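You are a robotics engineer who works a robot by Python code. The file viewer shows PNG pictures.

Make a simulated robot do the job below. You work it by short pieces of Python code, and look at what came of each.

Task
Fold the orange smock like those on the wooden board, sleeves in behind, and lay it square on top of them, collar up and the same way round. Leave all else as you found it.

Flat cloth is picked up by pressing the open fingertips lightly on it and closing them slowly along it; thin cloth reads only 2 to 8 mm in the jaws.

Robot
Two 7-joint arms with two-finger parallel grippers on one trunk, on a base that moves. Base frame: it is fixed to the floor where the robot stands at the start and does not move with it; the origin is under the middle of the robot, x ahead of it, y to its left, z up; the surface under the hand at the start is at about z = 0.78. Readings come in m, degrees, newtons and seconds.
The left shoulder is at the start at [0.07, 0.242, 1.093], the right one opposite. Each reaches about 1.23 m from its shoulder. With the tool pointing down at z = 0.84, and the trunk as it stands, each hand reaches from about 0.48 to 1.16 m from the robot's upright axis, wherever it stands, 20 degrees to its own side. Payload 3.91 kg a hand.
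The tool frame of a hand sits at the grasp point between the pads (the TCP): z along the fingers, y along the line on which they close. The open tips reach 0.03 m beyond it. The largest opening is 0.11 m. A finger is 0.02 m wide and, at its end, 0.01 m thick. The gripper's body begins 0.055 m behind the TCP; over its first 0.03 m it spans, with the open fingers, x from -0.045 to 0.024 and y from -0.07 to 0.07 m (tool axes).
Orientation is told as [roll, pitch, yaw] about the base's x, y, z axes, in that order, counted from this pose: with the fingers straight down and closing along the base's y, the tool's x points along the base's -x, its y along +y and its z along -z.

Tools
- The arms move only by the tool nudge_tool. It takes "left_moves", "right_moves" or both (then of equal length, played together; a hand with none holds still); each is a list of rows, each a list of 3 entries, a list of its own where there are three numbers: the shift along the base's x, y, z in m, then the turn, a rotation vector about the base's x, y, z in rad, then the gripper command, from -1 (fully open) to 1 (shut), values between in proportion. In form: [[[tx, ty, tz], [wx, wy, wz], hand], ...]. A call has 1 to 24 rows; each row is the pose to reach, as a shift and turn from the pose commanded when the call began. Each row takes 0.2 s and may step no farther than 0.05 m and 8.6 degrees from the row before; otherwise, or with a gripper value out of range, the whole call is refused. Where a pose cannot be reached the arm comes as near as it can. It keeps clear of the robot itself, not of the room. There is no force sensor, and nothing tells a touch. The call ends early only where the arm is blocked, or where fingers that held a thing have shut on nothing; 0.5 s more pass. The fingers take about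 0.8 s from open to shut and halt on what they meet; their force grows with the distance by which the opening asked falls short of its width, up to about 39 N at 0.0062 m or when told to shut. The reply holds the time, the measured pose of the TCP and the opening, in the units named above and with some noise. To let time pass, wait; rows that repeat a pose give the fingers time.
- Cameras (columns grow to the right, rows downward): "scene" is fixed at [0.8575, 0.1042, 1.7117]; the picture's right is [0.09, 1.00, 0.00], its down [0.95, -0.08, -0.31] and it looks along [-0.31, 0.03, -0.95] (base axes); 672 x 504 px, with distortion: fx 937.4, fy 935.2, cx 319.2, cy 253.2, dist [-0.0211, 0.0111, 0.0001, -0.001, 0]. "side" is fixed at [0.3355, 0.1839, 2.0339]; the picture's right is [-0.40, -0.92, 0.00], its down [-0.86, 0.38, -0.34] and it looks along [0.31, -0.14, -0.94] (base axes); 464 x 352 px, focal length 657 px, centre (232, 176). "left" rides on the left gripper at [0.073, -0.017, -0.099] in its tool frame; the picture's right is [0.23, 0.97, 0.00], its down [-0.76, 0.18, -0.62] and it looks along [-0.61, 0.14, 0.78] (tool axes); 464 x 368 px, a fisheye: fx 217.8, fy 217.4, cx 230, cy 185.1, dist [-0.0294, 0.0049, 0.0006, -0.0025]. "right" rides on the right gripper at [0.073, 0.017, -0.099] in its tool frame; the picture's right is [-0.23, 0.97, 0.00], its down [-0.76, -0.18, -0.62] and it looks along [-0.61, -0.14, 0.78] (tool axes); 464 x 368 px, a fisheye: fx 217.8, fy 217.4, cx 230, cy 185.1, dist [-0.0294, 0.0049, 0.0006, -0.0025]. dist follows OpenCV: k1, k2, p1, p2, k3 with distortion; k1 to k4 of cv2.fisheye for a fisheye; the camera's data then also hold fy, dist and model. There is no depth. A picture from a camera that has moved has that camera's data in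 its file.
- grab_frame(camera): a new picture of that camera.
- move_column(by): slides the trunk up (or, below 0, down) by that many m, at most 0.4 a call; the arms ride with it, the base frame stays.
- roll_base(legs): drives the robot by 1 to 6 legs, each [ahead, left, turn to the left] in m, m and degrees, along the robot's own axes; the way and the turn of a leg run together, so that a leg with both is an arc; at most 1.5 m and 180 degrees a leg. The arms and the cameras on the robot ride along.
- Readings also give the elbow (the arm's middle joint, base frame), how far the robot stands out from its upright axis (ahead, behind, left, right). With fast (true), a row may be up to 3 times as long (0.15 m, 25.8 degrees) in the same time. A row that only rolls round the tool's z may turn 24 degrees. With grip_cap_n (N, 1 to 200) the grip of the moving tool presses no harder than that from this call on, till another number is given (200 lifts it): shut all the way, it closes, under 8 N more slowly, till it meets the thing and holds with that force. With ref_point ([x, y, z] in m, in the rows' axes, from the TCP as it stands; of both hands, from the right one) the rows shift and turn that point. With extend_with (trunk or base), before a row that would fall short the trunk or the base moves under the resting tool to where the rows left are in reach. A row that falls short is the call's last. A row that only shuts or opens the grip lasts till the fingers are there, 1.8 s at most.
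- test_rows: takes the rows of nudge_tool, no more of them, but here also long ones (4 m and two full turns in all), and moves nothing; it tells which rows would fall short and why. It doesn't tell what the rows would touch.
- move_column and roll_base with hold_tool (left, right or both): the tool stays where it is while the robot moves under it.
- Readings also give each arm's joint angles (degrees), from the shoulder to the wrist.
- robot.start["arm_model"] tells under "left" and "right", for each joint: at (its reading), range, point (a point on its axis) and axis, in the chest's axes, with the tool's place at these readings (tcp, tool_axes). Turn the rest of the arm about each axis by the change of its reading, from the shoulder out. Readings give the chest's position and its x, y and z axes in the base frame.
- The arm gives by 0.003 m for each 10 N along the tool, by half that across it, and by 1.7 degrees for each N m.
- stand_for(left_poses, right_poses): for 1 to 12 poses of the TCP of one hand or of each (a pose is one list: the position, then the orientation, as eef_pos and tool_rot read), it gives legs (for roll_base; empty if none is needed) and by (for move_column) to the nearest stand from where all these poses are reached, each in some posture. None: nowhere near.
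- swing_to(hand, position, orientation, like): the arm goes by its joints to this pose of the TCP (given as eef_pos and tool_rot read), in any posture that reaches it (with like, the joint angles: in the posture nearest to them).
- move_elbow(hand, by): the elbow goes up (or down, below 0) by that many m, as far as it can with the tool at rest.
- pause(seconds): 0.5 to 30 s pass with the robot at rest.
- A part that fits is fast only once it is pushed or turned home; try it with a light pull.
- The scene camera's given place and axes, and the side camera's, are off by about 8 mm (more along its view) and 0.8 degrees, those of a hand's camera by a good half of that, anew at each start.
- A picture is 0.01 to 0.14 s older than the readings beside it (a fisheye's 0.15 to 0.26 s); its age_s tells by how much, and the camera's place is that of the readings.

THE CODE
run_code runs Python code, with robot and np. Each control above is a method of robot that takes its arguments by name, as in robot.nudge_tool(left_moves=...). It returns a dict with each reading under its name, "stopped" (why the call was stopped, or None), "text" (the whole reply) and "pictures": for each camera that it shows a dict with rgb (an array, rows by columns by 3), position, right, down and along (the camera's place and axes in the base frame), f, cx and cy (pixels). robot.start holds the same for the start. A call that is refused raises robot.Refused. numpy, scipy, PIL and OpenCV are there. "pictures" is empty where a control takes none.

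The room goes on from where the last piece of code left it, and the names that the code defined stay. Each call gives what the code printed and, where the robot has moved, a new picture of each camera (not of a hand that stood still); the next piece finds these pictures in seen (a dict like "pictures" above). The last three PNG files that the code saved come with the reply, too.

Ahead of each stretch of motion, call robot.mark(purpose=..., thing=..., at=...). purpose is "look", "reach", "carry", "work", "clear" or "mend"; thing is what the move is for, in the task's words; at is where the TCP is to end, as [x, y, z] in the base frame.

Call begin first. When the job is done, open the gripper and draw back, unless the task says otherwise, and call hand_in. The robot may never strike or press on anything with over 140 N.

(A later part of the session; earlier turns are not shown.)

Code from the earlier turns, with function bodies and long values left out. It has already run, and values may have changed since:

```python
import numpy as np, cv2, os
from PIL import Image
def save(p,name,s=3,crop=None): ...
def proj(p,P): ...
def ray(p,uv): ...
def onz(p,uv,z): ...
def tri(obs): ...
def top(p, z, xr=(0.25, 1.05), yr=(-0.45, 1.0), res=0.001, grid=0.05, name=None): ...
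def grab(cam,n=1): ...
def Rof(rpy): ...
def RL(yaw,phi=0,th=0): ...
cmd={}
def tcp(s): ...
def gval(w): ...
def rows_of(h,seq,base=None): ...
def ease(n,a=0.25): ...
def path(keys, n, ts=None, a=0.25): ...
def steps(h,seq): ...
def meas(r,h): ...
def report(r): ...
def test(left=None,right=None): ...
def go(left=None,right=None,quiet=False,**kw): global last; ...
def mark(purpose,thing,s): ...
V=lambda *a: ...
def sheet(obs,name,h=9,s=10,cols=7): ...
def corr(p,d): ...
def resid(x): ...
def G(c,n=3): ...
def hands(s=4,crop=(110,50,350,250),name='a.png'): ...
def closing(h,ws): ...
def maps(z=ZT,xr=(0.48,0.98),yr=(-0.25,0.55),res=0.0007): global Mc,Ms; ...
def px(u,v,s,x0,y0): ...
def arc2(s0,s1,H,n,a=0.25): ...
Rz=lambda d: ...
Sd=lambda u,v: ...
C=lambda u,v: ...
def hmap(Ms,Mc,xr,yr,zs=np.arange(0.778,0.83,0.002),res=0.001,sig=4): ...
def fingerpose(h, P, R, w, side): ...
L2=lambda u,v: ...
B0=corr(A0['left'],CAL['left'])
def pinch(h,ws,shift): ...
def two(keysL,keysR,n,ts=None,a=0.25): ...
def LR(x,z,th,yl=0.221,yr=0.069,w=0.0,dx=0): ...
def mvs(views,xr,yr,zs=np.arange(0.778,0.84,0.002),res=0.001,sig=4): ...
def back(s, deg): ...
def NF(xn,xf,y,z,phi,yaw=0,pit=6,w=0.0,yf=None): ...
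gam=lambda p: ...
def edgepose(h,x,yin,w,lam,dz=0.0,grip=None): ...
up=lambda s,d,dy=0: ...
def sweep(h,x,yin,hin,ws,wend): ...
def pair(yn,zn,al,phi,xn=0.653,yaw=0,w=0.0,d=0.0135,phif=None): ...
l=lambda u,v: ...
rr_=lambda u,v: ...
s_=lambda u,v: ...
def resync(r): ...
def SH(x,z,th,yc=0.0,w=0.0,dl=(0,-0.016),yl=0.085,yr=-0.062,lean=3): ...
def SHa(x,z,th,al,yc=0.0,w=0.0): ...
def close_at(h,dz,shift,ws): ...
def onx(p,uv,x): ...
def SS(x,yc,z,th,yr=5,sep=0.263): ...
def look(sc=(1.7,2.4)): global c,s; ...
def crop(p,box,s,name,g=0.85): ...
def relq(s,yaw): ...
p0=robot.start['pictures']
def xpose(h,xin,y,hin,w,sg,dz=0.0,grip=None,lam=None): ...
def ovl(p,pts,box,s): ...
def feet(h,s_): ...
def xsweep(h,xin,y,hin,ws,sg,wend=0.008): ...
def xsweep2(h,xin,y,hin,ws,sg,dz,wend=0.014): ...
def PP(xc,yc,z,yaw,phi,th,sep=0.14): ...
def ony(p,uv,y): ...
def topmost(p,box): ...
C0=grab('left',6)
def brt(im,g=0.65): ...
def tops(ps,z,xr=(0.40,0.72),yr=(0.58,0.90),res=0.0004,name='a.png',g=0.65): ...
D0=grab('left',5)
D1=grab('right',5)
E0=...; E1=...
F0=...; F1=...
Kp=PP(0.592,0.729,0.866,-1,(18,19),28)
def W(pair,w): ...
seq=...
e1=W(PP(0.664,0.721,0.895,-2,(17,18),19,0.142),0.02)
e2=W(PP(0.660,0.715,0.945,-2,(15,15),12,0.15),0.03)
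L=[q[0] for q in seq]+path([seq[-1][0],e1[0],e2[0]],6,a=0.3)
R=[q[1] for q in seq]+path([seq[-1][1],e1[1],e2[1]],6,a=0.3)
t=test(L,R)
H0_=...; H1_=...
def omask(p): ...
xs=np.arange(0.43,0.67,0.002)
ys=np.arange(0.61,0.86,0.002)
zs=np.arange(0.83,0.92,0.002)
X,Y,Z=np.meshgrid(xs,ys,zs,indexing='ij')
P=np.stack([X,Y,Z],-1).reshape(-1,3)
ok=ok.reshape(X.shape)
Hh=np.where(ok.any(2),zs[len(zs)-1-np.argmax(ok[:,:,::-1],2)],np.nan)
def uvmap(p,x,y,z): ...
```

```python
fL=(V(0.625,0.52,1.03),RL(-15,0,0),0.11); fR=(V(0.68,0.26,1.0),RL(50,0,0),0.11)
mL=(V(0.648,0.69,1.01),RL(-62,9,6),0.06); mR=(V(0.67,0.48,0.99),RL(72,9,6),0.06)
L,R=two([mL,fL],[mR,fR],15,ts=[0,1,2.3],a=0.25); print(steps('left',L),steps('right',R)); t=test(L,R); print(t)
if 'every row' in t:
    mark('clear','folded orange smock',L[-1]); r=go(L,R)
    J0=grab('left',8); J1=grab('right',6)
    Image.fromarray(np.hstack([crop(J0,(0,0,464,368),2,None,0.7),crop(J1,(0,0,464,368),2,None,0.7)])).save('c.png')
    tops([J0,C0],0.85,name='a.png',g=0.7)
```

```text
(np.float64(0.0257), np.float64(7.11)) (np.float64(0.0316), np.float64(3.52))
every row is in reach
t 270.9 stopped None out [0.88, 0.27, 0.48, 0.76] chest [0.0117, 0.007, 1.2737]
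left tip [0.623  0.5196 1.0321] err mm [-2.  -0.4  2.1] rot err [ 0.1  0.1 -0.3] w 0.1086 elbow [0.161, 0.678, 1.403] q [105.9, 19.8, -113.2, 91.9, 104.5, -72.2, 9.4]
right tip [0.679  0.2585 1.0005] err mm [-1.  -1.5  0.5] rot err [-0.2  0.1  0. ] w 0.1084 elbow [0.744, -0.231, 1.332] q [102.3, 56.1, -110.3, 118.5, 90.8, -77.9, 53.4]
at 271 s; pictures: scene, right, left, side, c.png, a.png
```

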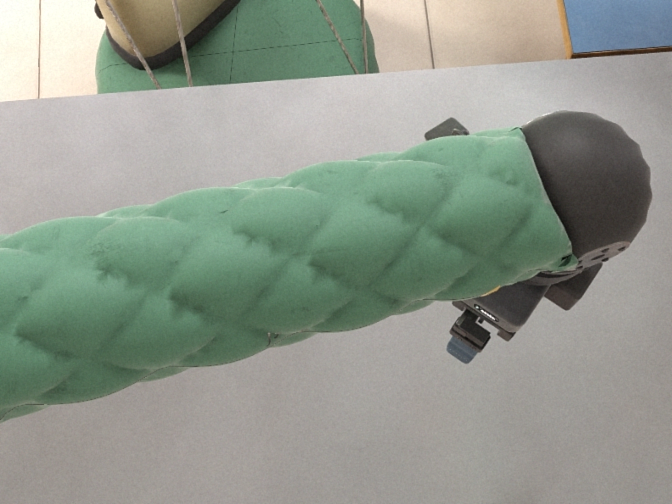

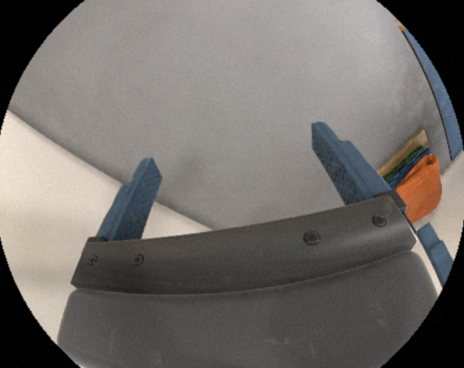

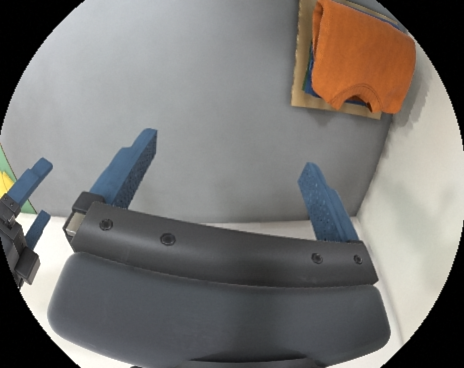

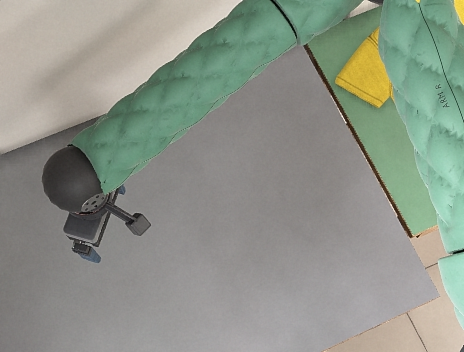

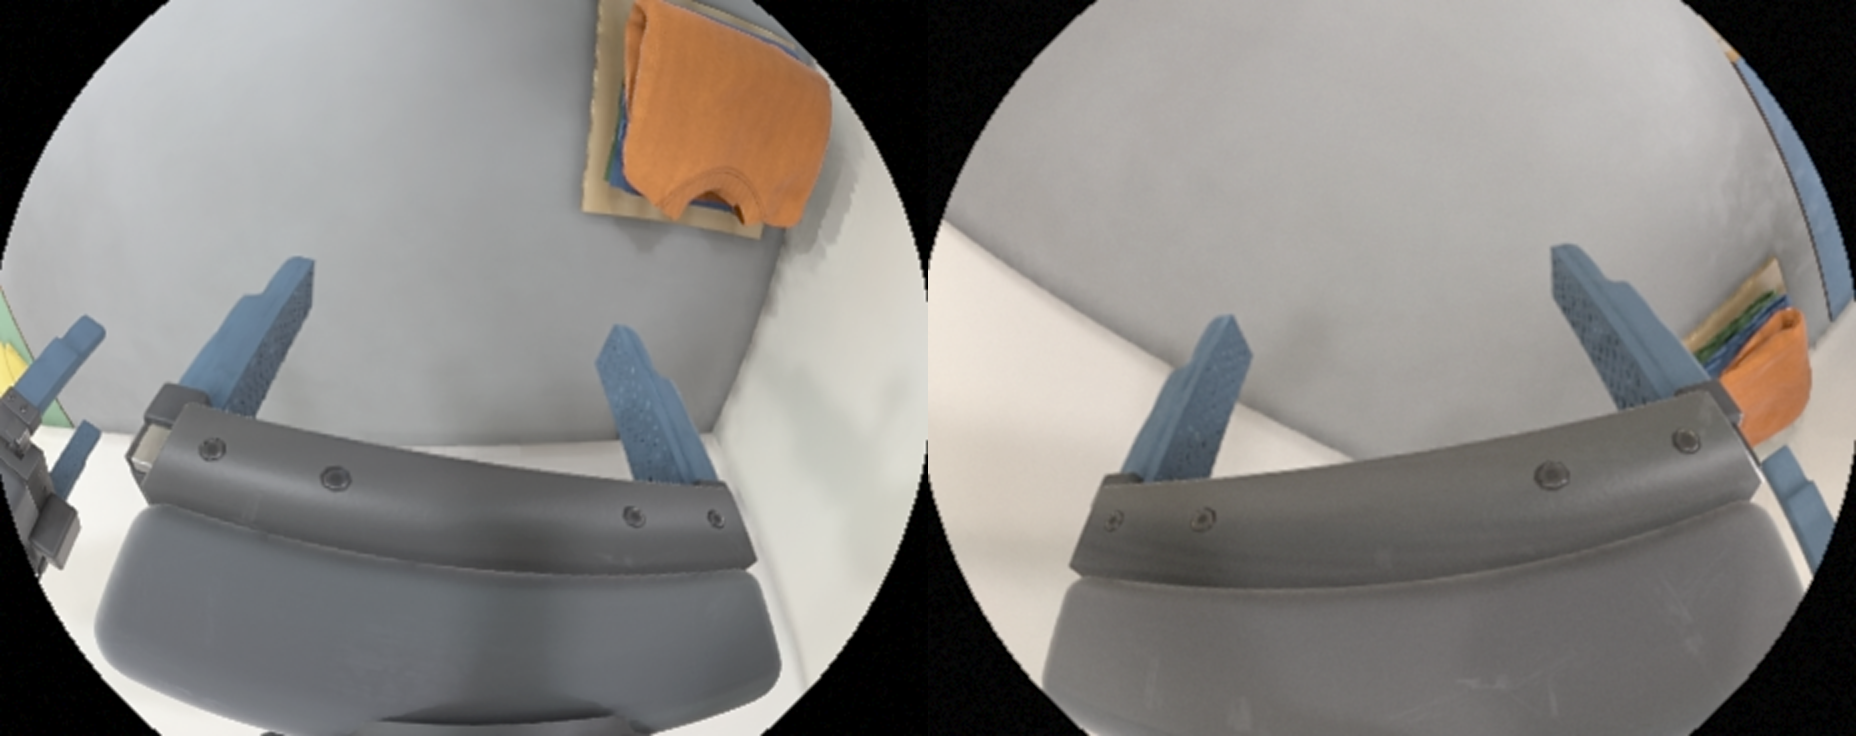

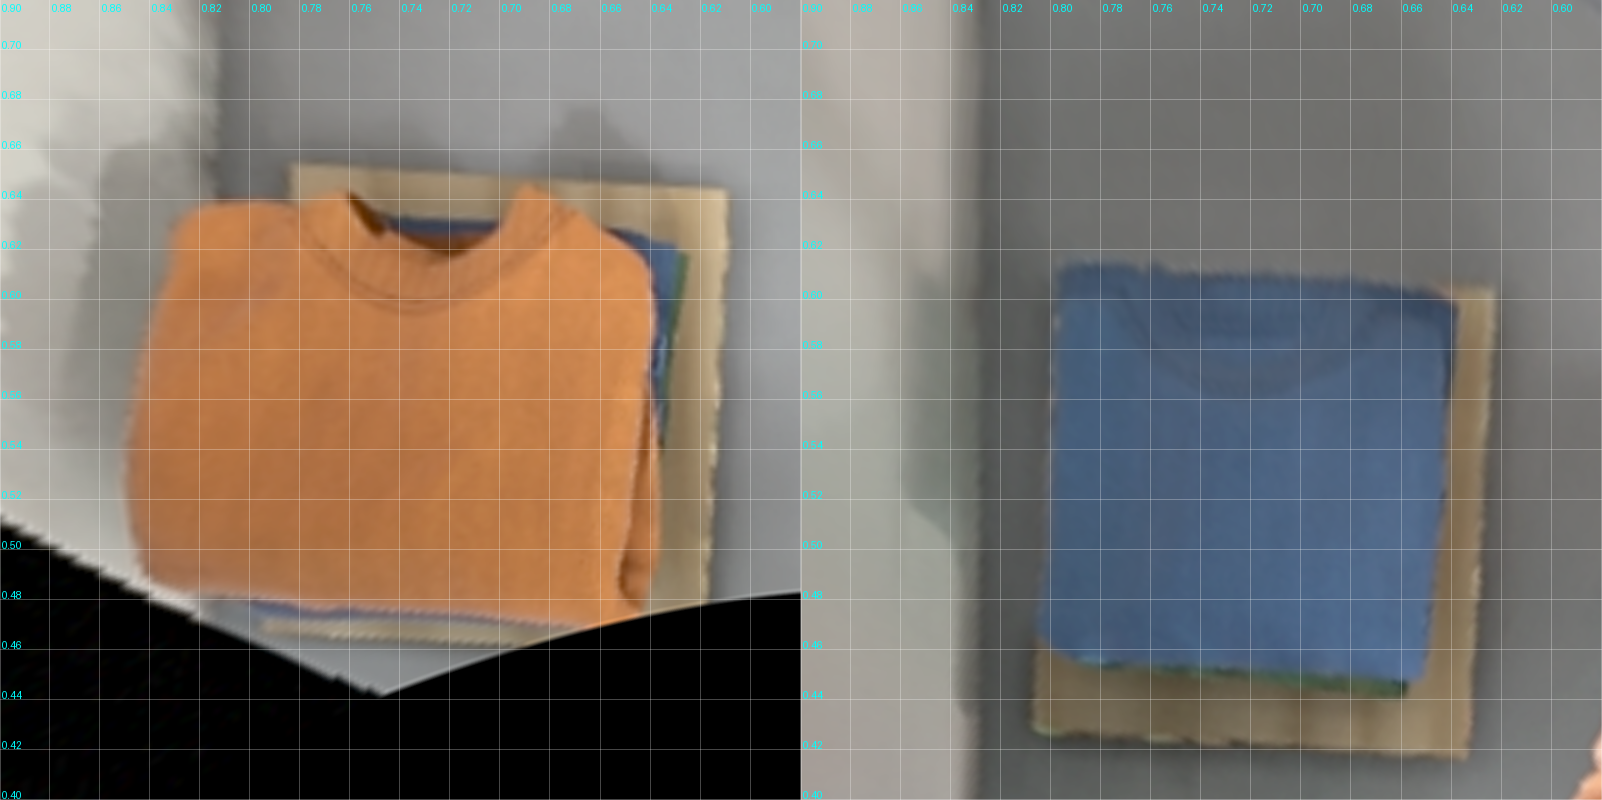

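```python
from scipy.ndimage import gaussian_filter
def patch(p,x,y,z,h=0.022,res=0.001):
    q=top(p,z,(x-h,x+h),(y-h,y+h),res,grid=0).astype(float)[:44,:44,0]
    return gaussian_filter(q,1.2)-gaussian_filter(q,7)
def ncc(a,b): a=a-a.mean(); b=b-b.mean(); return (a*b).sum()/np.sqrt((a*a).sum()*(b*b).sum()+1e-9)
zs=np.arange(0.845,0.905,0.002)
for x,y in [(0.60,0.70),(0.59,0.79),(0.56,0.69),(0.555,0.73),(0.52,0.68),(0.52,0.73),(0.52,0.78)]:
    sc=[ncc(patch(J0,x,y,z),patch(H1_,x,y,z))+ncc(patch(J0,x,y,z),patch(H0_,x,y,z)) for z in zs]
    print(x,y,zs[np.argmax(sc)].round(3),round(max(sc)/2,2))
tops([B0,J0],0.787,name='a.png',g=0.7)
Image.fromarray(np.hstack([crop(J0,(280,0,430,130),6,None,0.75),crop(J1,(350,110,464,240),6,None,0.75)])).save('b.png')
s=G('side',3); Image.fromarray(np.hstack([cv2.resize(p0['side']['rgb'],None,fx=1.6,fy=1.6),cv2.resize(s['rgb'],None,fx=1.6,fy=1.6)])).save('c.png')
```

```text
0.6 0.7 0.881 0.24
0.59 0.79 0.867 0.35
0.56 0.69 0.879 0.31
0.555 0.73 0.859 0.29
0.52 0.68 0.845 0.19
0.52 0.73 0.845 0.1
0.52 0.78 0.847 0.2
at 271 s; pictures: a.png, b.png, c.png
```

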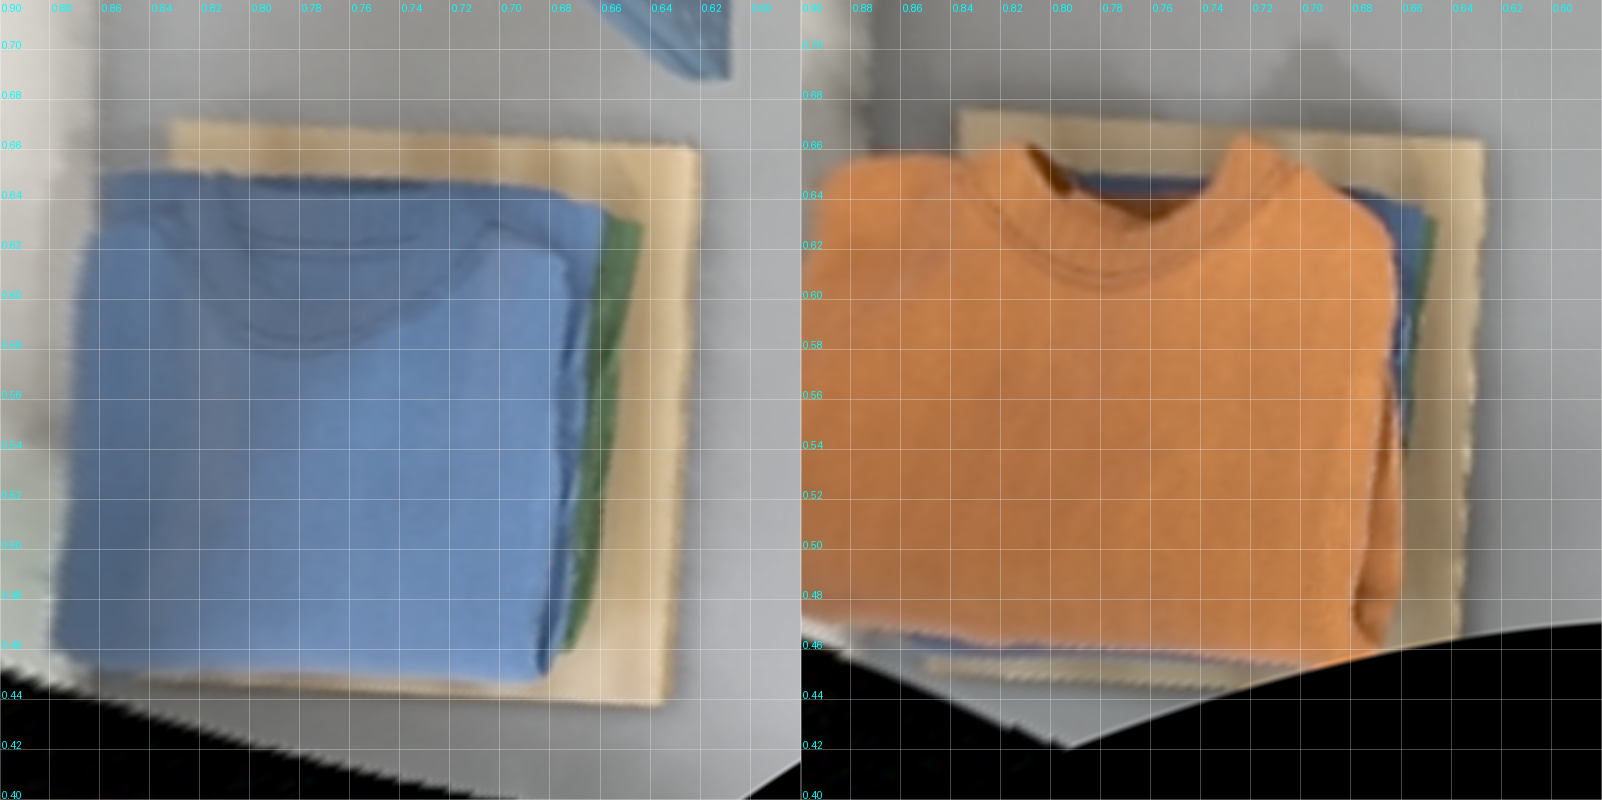

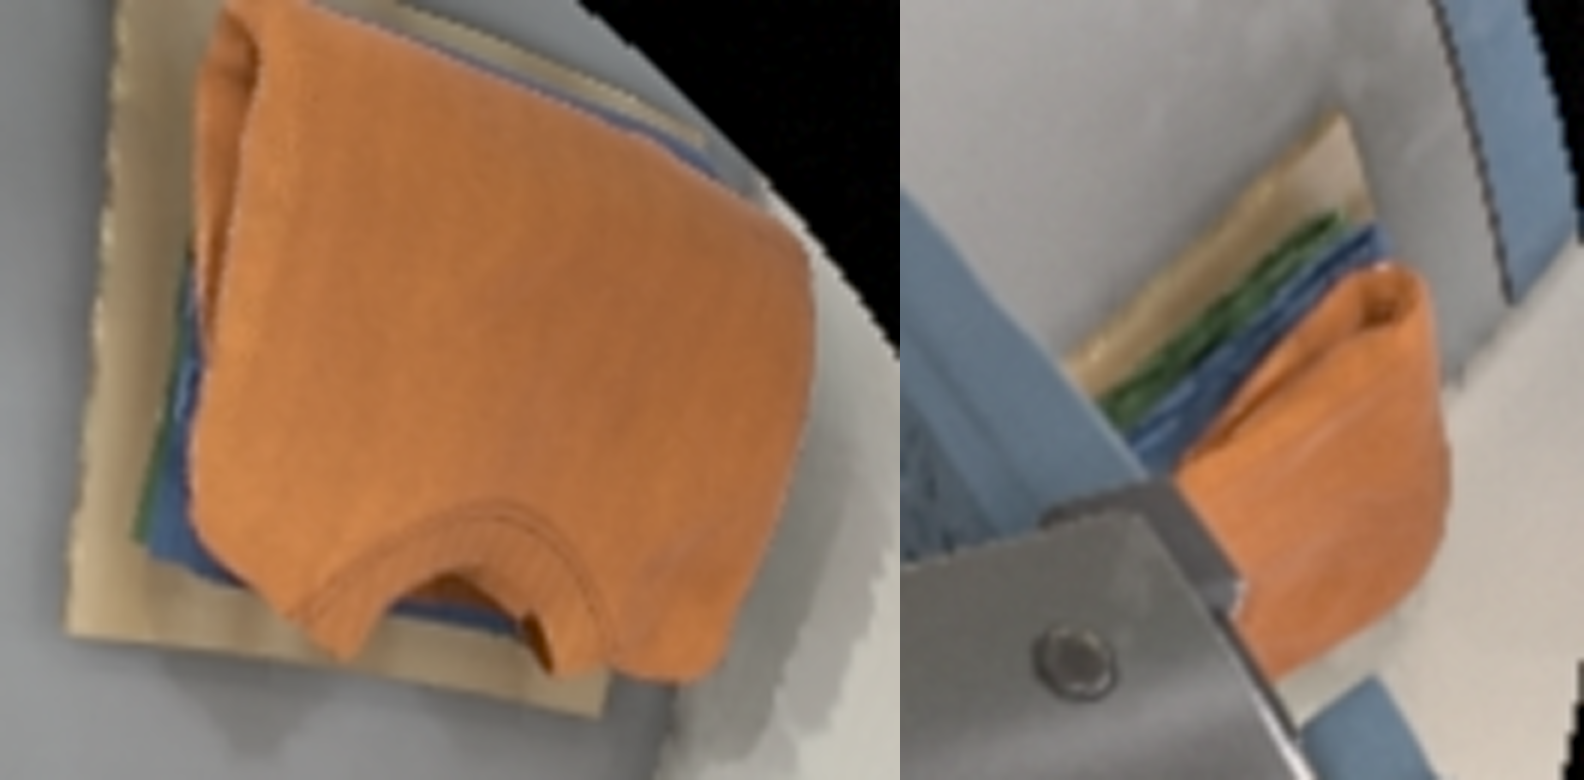

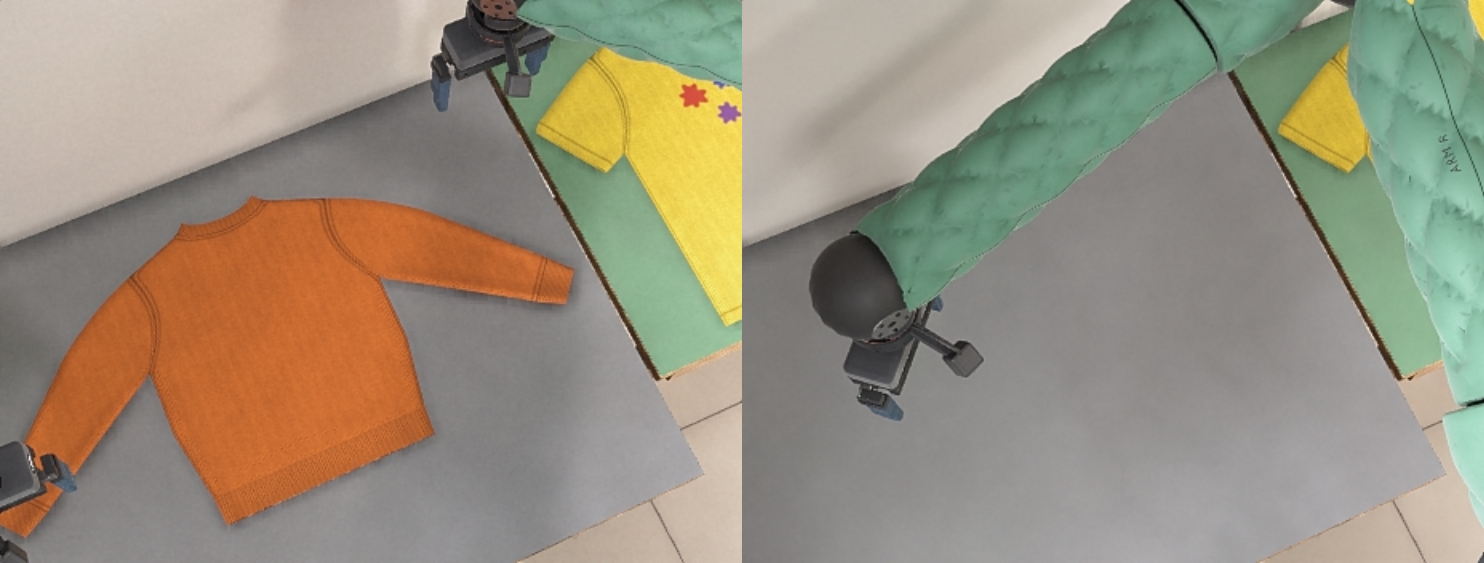

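Request:
hand_in()

```text
Handed in.
```

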